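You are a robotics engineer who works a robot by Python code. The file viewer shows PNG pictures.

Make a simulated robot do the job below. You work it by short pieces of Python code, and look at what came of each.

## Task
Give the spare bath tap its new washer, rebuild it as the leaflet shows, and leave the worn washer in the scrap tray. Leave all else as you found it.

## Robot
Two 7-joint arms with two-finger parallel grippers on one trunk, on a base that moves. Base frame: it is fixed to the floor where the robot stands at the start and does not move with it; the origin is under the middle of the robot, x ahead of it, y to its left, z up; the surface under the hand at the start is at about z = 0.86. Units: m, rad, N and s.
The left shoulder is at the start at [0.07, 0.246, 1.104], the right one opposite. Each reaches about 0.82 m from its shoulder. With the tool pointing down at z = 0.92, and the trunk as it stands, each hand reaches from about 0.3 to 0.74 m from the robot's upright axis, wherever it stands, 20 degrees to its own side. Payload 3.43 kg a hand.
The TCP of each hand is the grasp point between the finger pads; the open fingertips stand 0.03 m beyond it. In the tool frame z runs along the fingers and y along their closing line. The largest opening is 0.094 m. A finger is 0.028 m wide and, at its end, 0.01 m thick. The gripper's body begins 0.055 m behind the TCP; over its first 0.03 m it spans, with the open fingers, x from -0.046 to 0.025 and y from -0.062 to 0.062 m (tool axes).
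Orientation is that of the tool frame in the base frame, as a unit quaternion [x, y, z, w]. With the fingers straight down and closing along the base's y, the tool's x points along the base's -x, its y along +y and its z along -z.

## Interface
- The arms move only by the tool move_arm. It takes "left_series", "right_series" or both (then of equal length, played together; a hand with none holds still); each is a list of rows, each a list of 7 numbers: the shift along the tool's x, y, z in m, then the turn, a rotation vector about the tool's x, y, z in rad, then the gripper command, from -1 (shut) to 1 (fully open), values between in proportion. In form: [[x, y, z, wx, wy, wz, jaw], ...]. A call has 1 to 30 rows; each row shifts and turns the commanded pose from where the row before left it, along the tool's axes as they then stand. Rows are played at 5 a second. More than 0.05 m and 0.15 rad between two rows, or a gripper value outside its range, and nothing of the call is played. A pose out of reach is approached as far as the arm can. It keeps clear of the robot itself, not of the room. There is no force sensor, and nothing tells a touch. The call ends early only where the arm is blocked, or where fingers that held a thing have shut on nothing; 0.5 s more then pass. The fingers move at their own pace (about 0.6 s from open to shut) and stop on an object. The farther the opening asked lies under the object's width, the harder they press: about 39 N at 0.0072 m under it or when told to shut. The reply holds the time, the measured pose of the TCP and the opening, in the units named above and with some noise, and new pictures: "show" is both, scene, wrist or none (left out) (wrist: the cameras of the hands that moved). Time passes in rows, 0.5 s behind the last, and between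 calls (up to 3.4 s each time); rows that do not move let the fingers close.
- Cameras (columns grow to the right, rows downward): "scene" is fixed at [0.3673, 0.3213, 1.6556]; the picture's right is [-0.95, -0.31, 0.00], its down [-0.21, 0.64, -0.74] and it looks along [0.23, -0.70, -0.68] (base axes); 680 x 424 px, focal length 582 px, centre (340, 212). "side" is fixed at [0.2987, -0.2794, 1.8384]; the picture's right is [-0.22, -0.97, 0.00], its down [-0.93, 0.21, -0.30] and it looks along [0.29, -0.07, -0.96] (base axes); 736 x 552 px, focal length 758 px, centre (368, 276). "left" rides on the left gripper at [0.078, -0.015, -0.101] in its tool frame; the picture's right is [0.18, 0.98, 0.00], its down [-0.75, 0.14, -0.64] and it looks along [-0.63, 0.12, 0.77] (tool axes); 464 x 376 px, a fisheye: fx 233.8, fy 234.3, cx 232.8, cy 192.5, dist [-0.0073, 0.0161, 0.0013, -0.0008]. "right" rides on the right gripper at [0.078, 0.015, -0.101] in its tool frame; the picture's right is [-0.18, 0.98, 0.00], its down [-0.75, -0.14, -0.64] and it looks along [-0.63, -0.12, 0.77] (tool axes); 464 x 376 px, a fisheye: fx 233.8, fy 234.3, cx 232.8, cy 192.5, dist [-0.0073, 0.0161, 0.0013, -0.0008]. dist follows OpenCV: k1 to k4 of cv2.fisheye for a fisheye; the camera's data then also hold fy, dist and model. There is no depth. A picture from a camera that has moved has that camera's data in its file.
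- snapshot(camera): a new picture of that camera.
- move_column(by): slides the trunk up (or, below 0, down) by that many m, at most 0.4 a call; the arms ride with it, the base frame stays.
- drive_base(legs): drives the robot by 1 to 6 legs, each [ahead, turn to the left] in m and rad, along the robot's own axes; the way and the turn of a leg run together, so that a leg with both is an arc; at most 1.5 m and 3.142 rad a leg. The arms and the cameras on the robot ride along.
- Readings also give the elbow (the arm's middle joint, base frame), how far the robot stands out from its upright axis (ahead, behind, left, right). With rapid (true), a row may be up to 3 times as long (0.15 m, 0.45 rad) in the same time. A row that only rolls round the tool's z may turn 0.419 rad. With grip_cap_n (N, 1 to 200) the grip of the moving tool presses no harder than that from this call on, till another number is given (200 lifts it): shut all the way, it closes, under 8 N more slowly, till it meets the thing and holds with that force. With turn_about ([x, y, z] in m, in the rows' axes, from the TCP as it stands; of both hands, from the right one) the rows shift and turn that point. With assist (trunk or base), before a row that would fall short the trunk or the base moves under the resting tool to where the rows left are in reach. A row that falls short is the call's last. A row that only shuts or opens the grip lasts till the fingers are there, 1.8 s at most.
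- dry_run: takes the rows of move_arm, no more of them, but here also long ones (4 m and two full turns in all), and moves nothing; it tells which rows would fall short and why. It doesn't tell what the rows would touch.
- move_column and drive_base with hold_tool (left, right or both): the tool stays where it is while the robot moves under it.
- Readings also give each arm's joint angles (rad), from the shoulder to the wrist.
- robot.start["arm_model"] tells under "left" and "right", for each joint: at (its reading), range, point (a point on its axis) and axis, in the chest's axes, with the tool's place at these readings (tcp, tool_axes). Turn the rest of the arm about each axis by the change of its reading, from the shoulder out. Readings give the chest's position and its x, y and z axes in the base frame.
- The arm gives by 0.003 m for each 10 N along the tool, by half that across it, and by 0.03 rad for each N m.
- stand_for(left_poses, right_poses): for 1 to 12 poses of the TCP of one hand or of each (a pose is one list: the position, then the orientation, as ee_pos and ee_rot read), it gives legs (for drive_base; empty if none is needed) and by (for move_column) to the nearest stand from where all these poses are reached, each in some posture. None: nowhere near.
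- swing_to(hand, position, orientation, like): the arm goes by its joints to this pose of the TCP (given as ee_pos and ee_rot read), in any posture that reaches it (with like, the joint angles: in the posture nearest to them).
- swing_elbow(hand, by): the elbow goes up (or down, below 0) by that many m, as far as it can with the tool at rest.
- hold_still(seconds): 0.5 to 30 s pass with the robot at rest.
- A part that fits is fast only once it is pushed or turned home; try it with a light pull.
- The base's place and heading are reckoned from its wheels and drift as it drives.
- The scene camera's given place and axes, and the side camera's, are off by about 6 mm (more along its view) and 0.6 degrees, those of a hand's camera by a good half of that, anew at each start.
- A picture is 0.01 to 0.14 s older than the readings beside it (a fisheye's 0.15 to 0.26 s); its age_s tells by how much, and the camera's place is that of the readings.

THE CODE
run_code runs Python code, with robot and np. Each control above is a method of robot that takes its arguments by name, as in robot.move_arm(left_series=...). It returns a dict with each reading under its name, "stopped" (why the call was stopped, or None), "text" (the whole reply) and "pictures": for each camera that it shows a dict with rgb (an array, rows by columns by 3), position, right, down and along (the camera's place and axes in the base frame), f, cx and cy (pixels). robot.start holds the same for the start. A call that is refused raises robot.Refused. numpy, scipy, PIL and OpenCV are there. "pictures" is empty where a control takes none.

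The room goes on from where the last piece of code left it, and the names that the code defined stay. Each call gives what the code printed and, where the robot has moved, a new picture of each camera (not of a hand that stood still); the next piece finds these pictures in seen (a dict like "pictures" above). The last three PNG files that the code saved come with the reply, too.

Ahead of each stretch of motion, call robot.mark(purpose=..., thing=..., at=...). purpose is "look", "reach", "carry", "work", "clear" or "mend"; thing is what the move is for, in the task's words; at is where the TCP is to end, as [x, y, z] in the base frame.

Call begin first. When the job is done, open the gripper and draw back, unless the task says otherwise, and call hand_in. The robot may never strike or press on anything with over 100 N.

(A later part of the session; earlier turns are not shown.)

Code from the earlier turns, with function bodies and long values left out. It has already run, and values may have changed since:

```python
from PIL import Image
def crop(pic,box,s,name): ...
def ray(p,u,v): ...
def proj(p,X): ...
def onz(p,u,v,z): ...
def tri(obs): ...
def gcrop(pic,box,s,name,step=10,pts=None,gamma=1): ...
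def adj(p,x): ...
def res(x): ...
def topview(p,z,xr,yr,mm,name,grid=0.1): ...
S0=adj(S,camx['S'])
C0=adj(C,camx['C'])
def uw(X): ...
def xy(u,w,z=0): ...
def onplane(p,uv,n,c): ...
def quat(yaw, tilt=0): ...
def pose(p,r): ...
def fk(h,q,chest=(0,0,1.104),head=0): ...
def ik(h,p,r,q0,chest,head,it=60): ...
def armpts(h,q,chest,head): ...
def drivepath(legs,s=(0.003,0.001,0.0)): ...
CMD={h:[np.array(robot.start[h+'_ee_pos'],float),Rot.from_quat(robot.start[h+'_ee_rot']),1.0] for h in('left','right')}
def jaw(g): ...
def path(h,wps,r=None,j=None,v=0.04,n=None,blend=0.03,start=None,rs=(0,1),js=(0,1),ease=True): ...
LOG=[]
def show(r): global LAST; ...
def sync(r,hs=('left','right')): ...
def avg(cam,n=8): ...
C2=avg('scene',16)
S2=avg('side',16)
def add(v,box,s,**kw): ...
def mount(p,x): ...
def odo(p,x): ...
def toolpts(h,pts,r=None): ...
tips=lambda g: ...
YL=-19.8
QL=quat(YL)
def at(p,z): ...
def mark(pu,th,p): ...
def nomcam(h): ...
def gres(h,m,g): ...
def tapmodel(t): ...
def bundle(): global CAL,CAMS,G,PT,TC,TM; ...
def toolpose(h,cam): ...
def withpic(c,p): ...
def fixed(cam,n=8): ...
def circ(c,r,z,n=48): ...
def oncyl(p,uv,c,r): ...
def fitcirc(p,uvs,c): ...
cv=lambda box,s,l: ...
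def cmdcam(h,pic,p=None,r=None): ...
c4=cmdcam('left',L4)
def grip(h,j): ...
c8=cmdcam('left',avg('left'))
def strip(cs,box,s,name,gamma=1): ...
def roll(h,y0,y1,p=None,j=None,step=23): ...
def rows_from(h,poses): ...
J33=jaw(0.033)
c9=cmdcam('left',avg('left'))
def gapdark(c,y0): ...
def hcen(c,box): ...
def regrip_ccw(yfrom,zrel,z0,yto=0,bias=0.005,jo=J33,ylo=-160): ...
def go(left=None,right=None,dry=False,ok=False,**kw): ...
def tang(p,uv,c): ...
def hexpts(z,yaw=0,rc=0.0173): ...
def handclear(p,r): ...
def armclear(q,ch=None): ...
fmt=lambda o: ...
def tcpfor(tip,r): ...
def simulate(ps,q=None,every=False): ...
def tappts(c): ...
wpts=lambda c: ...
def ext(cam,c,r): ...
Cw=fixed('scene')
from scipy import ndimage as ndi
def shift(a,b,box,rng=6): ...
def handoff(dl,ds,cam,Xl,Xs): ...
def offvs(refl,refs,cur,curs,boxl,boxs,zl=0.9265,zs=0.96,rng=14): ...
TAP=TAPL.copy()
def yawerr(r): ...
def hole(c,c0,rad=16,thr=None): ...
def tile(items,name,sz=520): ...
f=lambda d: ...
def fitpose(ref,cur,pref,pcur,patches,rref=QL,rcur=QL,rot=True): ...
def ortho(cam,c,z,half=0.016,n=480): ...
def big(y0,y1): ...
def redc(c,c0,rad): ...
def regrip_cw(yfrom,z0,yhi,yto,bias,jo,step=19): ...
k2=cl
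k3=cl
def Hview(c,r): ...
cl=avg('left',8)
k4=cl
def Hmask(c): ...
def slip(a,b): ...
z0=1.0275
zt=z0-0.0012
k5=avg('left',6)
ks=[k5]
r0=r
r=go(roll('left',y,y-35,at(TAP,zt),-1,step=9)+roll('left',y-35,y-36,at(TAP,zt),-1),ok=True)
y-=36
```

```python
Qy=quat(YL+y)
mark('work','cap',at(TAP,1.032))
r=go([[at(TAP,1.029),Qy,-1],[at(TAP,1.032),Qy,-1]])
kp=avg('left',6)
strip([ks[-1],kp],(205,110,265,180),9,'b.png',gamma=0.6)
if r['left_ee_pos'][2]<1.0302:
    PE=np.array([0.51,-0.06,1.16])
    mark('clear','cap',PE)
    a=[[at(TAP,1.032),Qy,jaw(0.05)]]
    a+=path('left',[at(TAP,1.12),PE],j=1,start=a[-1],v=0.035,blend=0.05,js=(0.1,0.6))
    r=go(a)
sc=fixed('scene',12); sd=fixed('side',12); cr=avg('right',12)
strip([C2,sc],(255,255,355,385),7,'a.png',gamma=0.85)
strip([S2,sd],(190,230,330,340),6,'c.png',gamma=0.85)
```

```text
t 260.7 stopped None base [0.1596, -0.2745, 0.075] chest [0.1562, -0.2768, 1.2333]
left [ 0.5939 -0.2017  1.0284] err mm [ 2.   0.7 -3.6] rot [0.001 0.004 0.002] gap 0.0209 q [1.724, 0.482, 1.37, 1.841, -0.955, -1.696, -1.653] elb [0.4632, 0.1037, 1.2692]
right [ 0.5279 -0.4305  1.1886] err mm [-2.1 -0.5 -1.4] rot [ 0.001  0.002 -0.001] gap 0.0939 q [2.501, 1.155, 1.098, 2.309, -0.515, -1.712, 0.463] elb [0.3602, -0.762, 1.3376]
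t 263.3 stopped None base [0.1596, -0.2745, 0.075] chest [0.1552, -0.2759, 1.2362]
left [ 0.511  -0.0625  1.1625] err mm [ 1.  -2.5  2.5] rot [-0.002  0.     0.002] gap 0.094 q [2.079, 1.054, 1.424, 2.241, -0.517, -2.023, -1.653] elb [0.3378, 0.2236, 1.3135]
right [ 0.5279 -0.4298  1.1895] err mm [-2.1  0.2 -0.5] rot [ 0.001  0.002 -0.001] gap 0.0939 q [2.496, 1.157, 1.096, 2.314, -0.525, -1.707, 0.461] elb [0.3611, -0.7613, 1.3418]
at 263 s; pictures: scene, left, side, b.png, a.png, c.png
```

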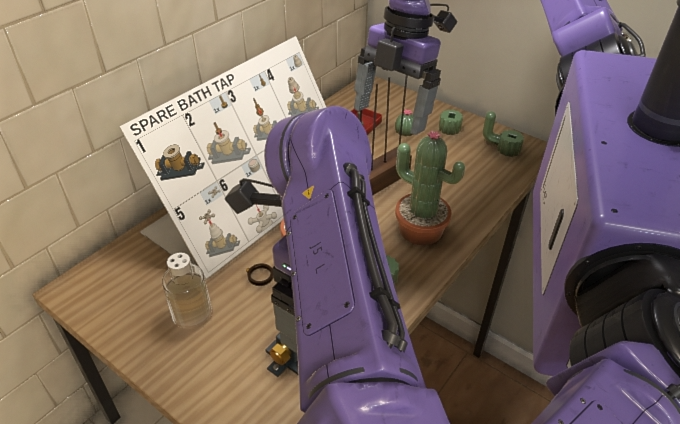

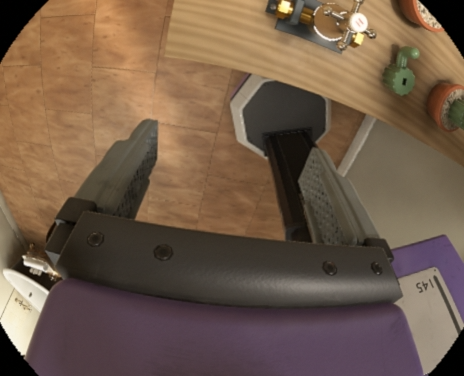

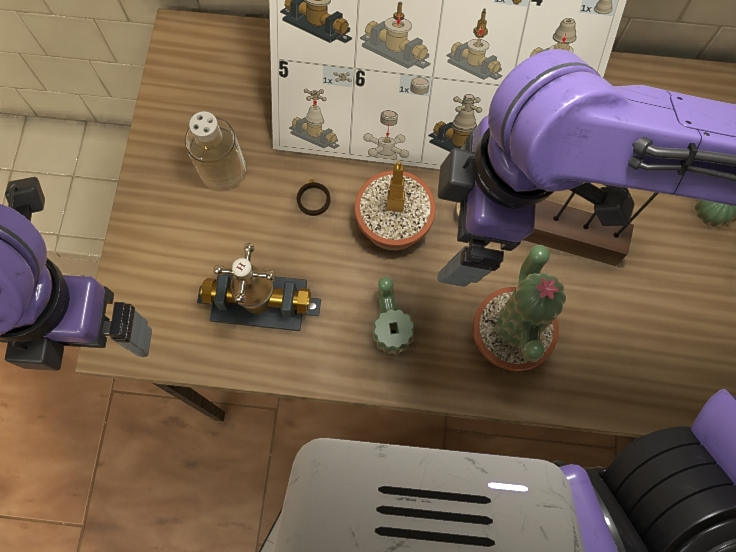

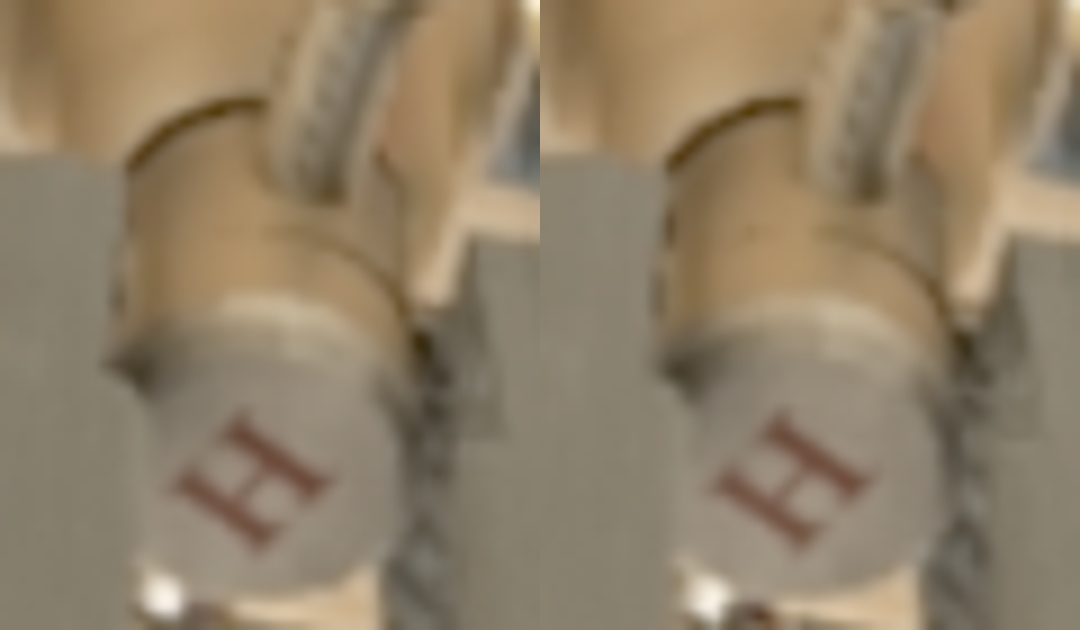

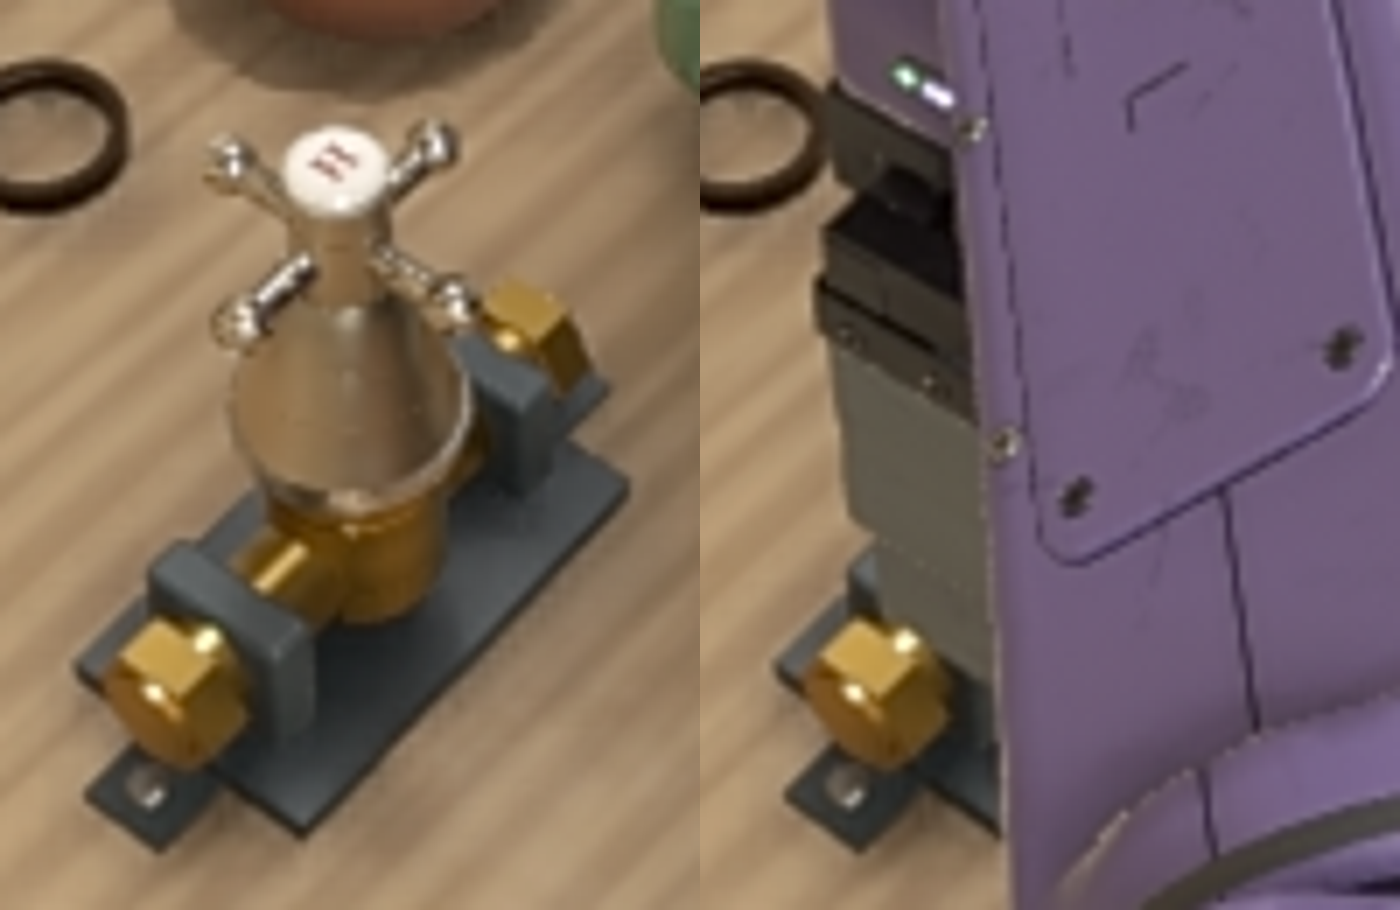

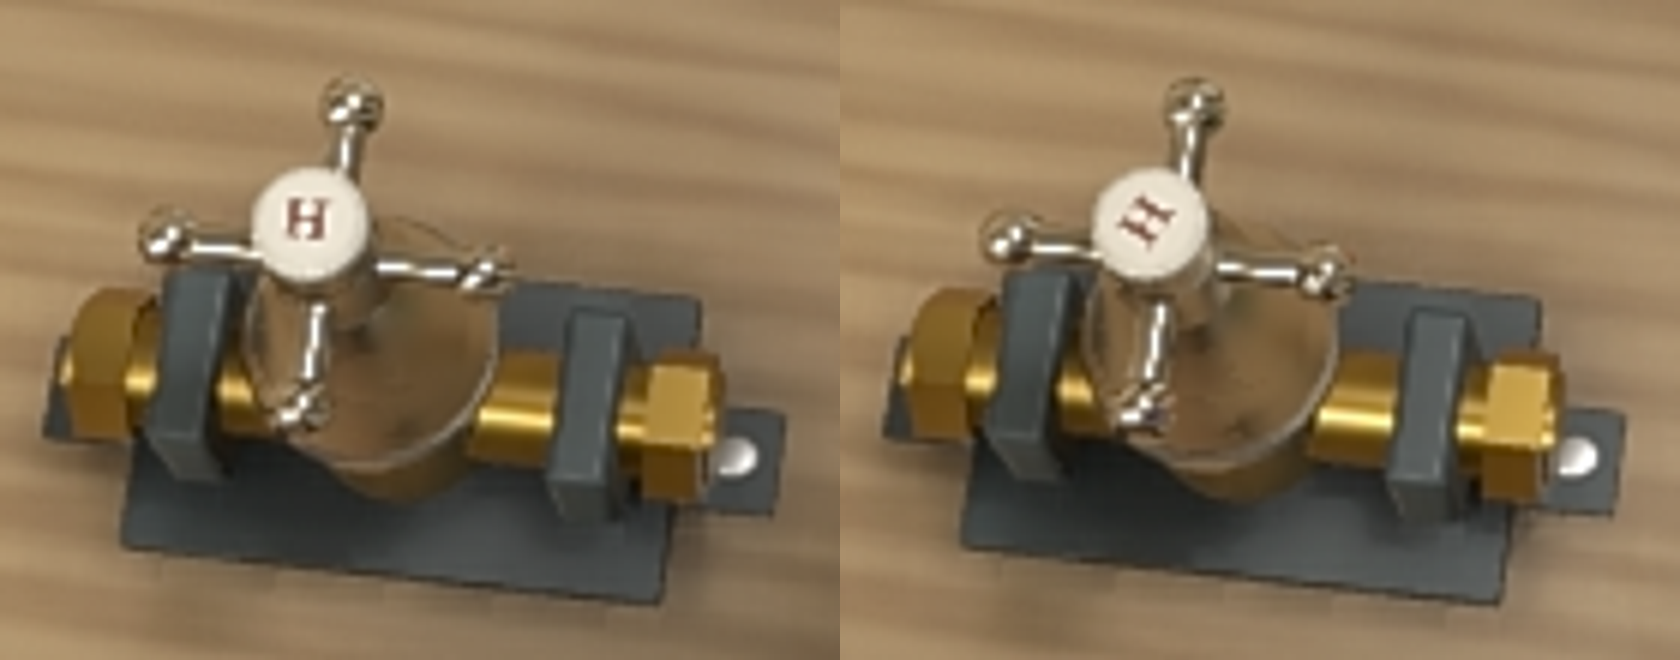

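```python
sd=fixed('side',24)
def disc(c,c0,rad=13):
    g=c['rgb'].astype(float)[...,2]; x0,y0=int(c0[0]-rad),int(c0[1]-rad)
    sub=ndi.zoom(g[y0:y0+2*rad,x0:x0+2*rad],10,order=3,grid_mode=True,mode='nearest')
    m=ndi.binary_fill_holes(sub>135); Y,X=np.mgrid[-40:41,-40:41]; m=ndi.binary_opening(m,np.hypot(X,Y)<=40)
    yy,xx=np.nonzero(m); return np.array([x0+(xx.mean()+.5)/10,y0+(yy.mean()+.5)/10]),np.sqrt(m.sum()/np.pi)/10
print(disc(S2,(242,267)),disc(sd,(242,267)))
print('cradle',shift(S2,sd,(280,275,325,335),2),shift(S2,sd,(195,290,230,325),2))
print('px per mm z',proj(sd,at(TAP,1.008))-proj(sd,at(TAP,1.007)))
strip([c4,k5,c8,k4,c9,ks[-2],ks[-1]],(212,115,258,178),6,'b.png',gamma=0.7)
Image.fromarray(np.hstack([S0['rgb'] if 'S0' in globals() else S2['rgb'],sd['rgb']])).save('a.png')
Image.fromarray(np.hstack([C0['rgb'],sc['rgb']])).resize((2040,636),Image.BICUBIC).save('c.png')
```

```text
(array([241.5586, 267.3108]), np.float64(9.383882294332333)) (array([241.6837, 267.2629]), np.float64(9.22324872713612))
cradle (array([-0.0331,  0.0172]), np.float64(0.9863213779501487)) (array([0.0113, 0.0042]), np.float64(0.9969873552055656))
px per mm z [-0.1401 -0.266 ]
at 263 s; pictures: b.png, a.png
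```

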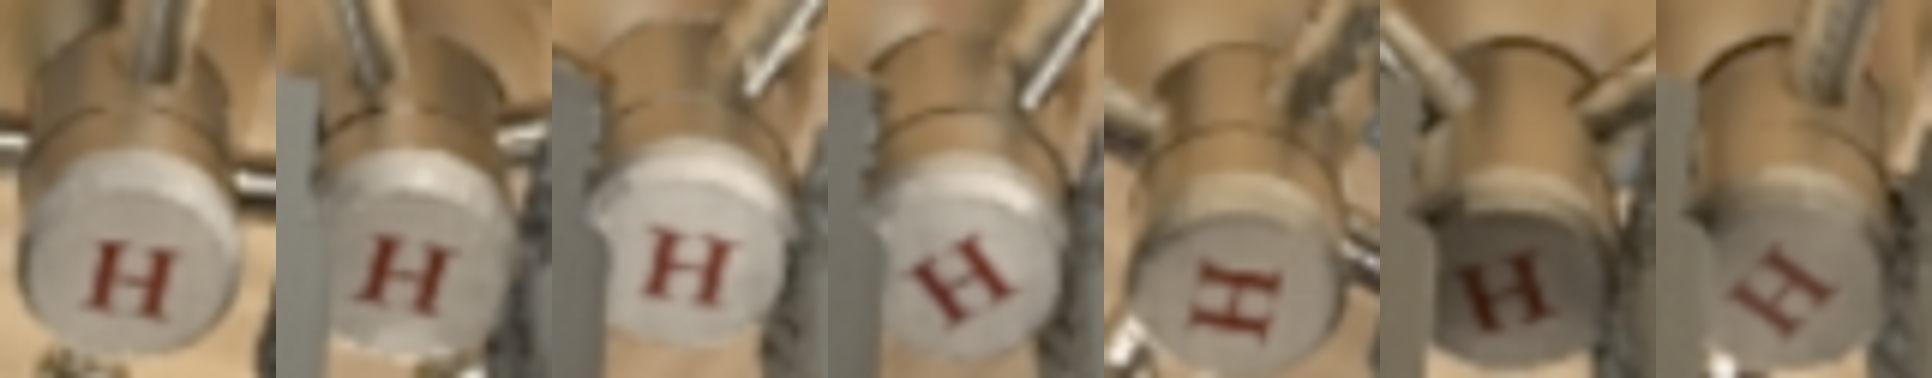

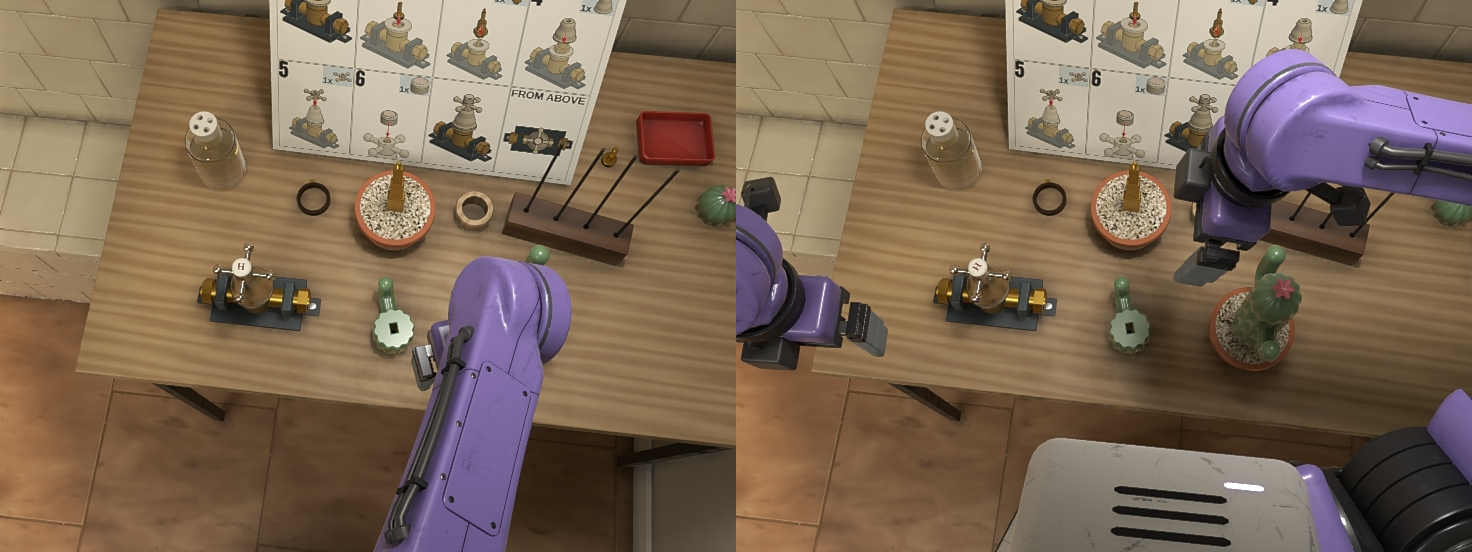

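```python
print([k for k in ('C0','C1','C2','Cw','Ce1','Ce2')])
strip([C0,Cw,sc],(320,80,540,260),3,'a.png',gamma=0.8)
gcrop(S2,(420,85,590,170),9,'b.png',step=0,gamma=0.8)
```

```text
['C0', 'C1', 'C2', 'Cw', 'Ce1', 'Ce2']
at 263 s; pictures: a.png, b.png
```

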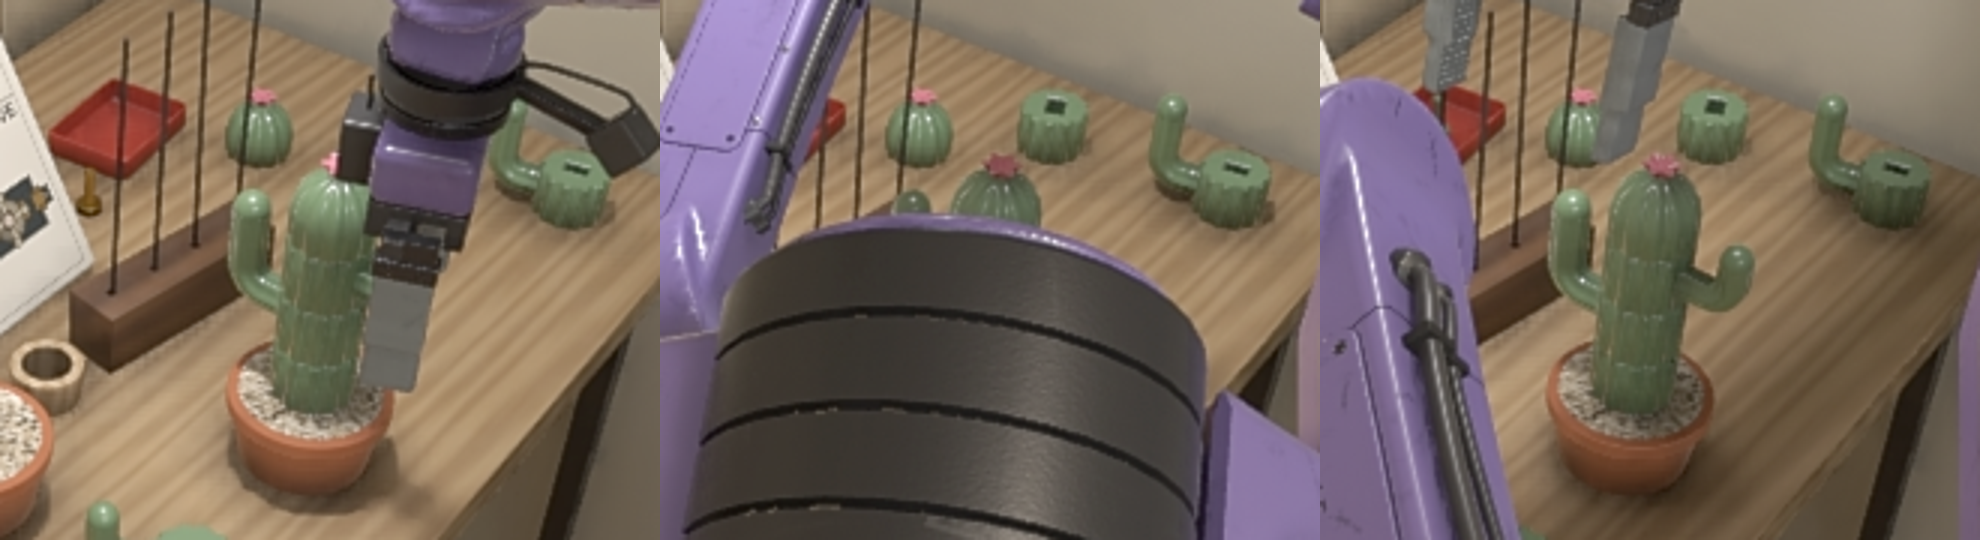

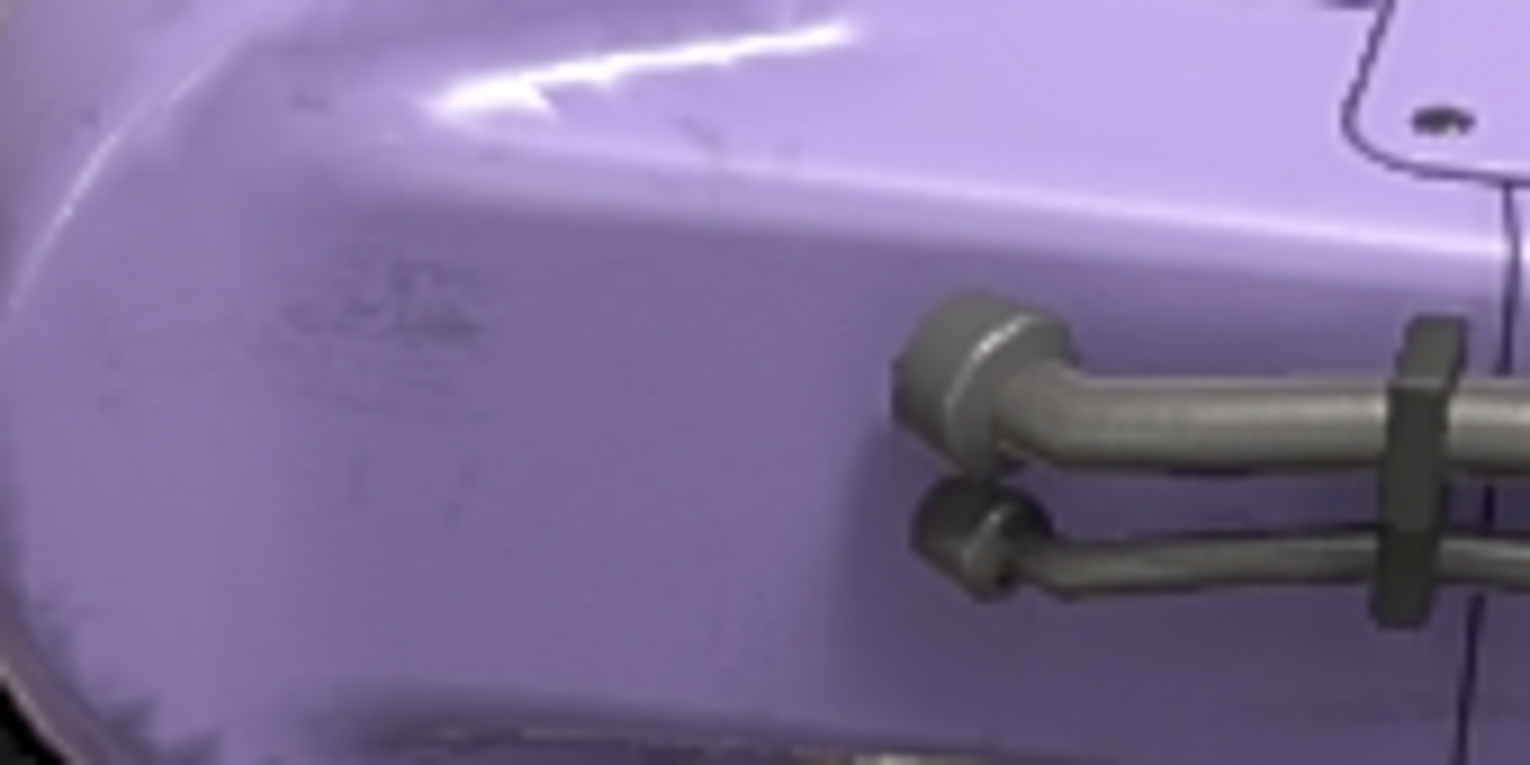

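```python
gcrop(S0,(350,85,590,170),8,'b.png',step=0,gamma=0.8)
gcrop(cr,(30,0,140,145),8,'a.png',step=0,gamma=0.8)
```

```text
at 263 s; pictures: b.png, a.png
```

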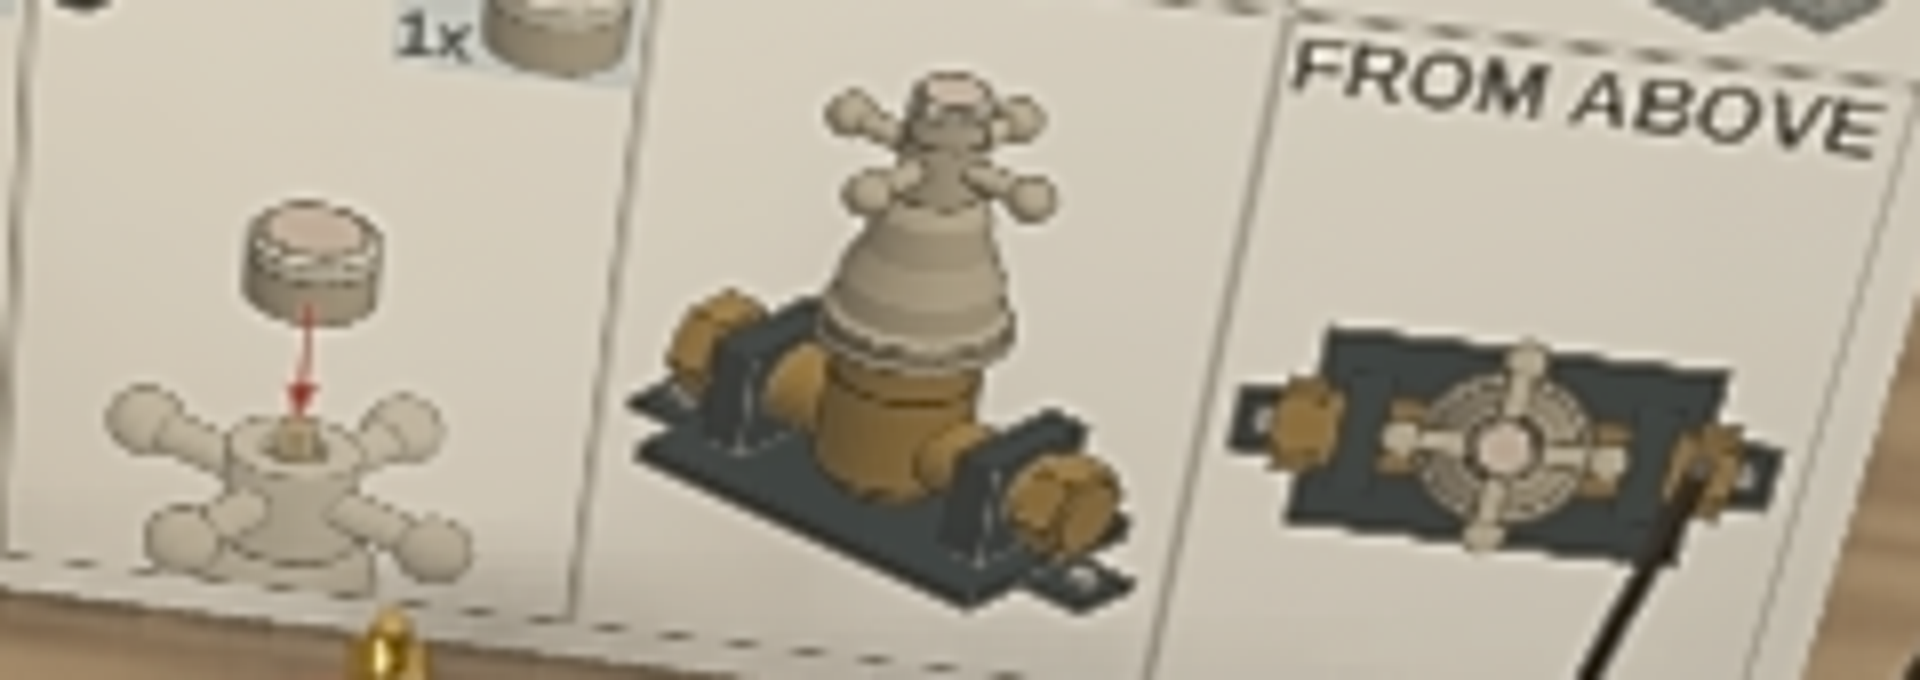

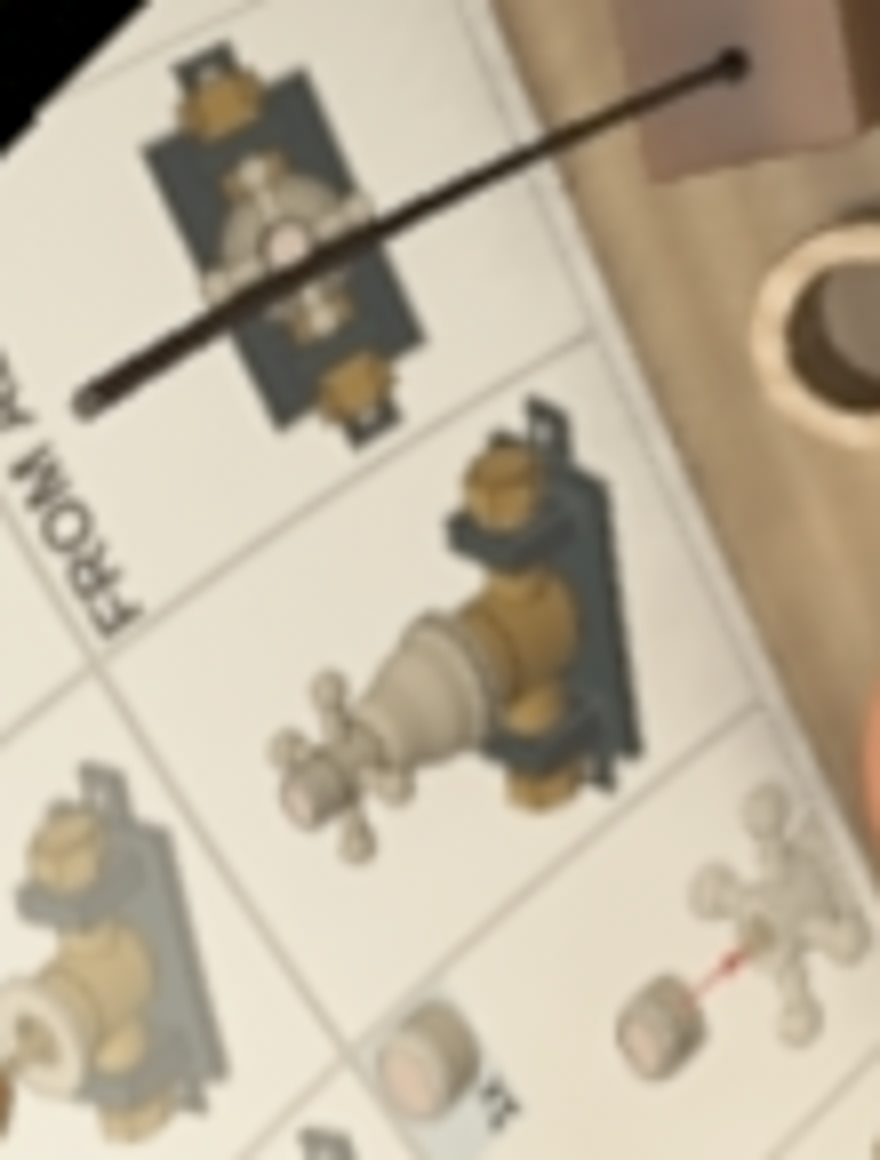

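Request:
hand_in()

```text
Handed in.
```

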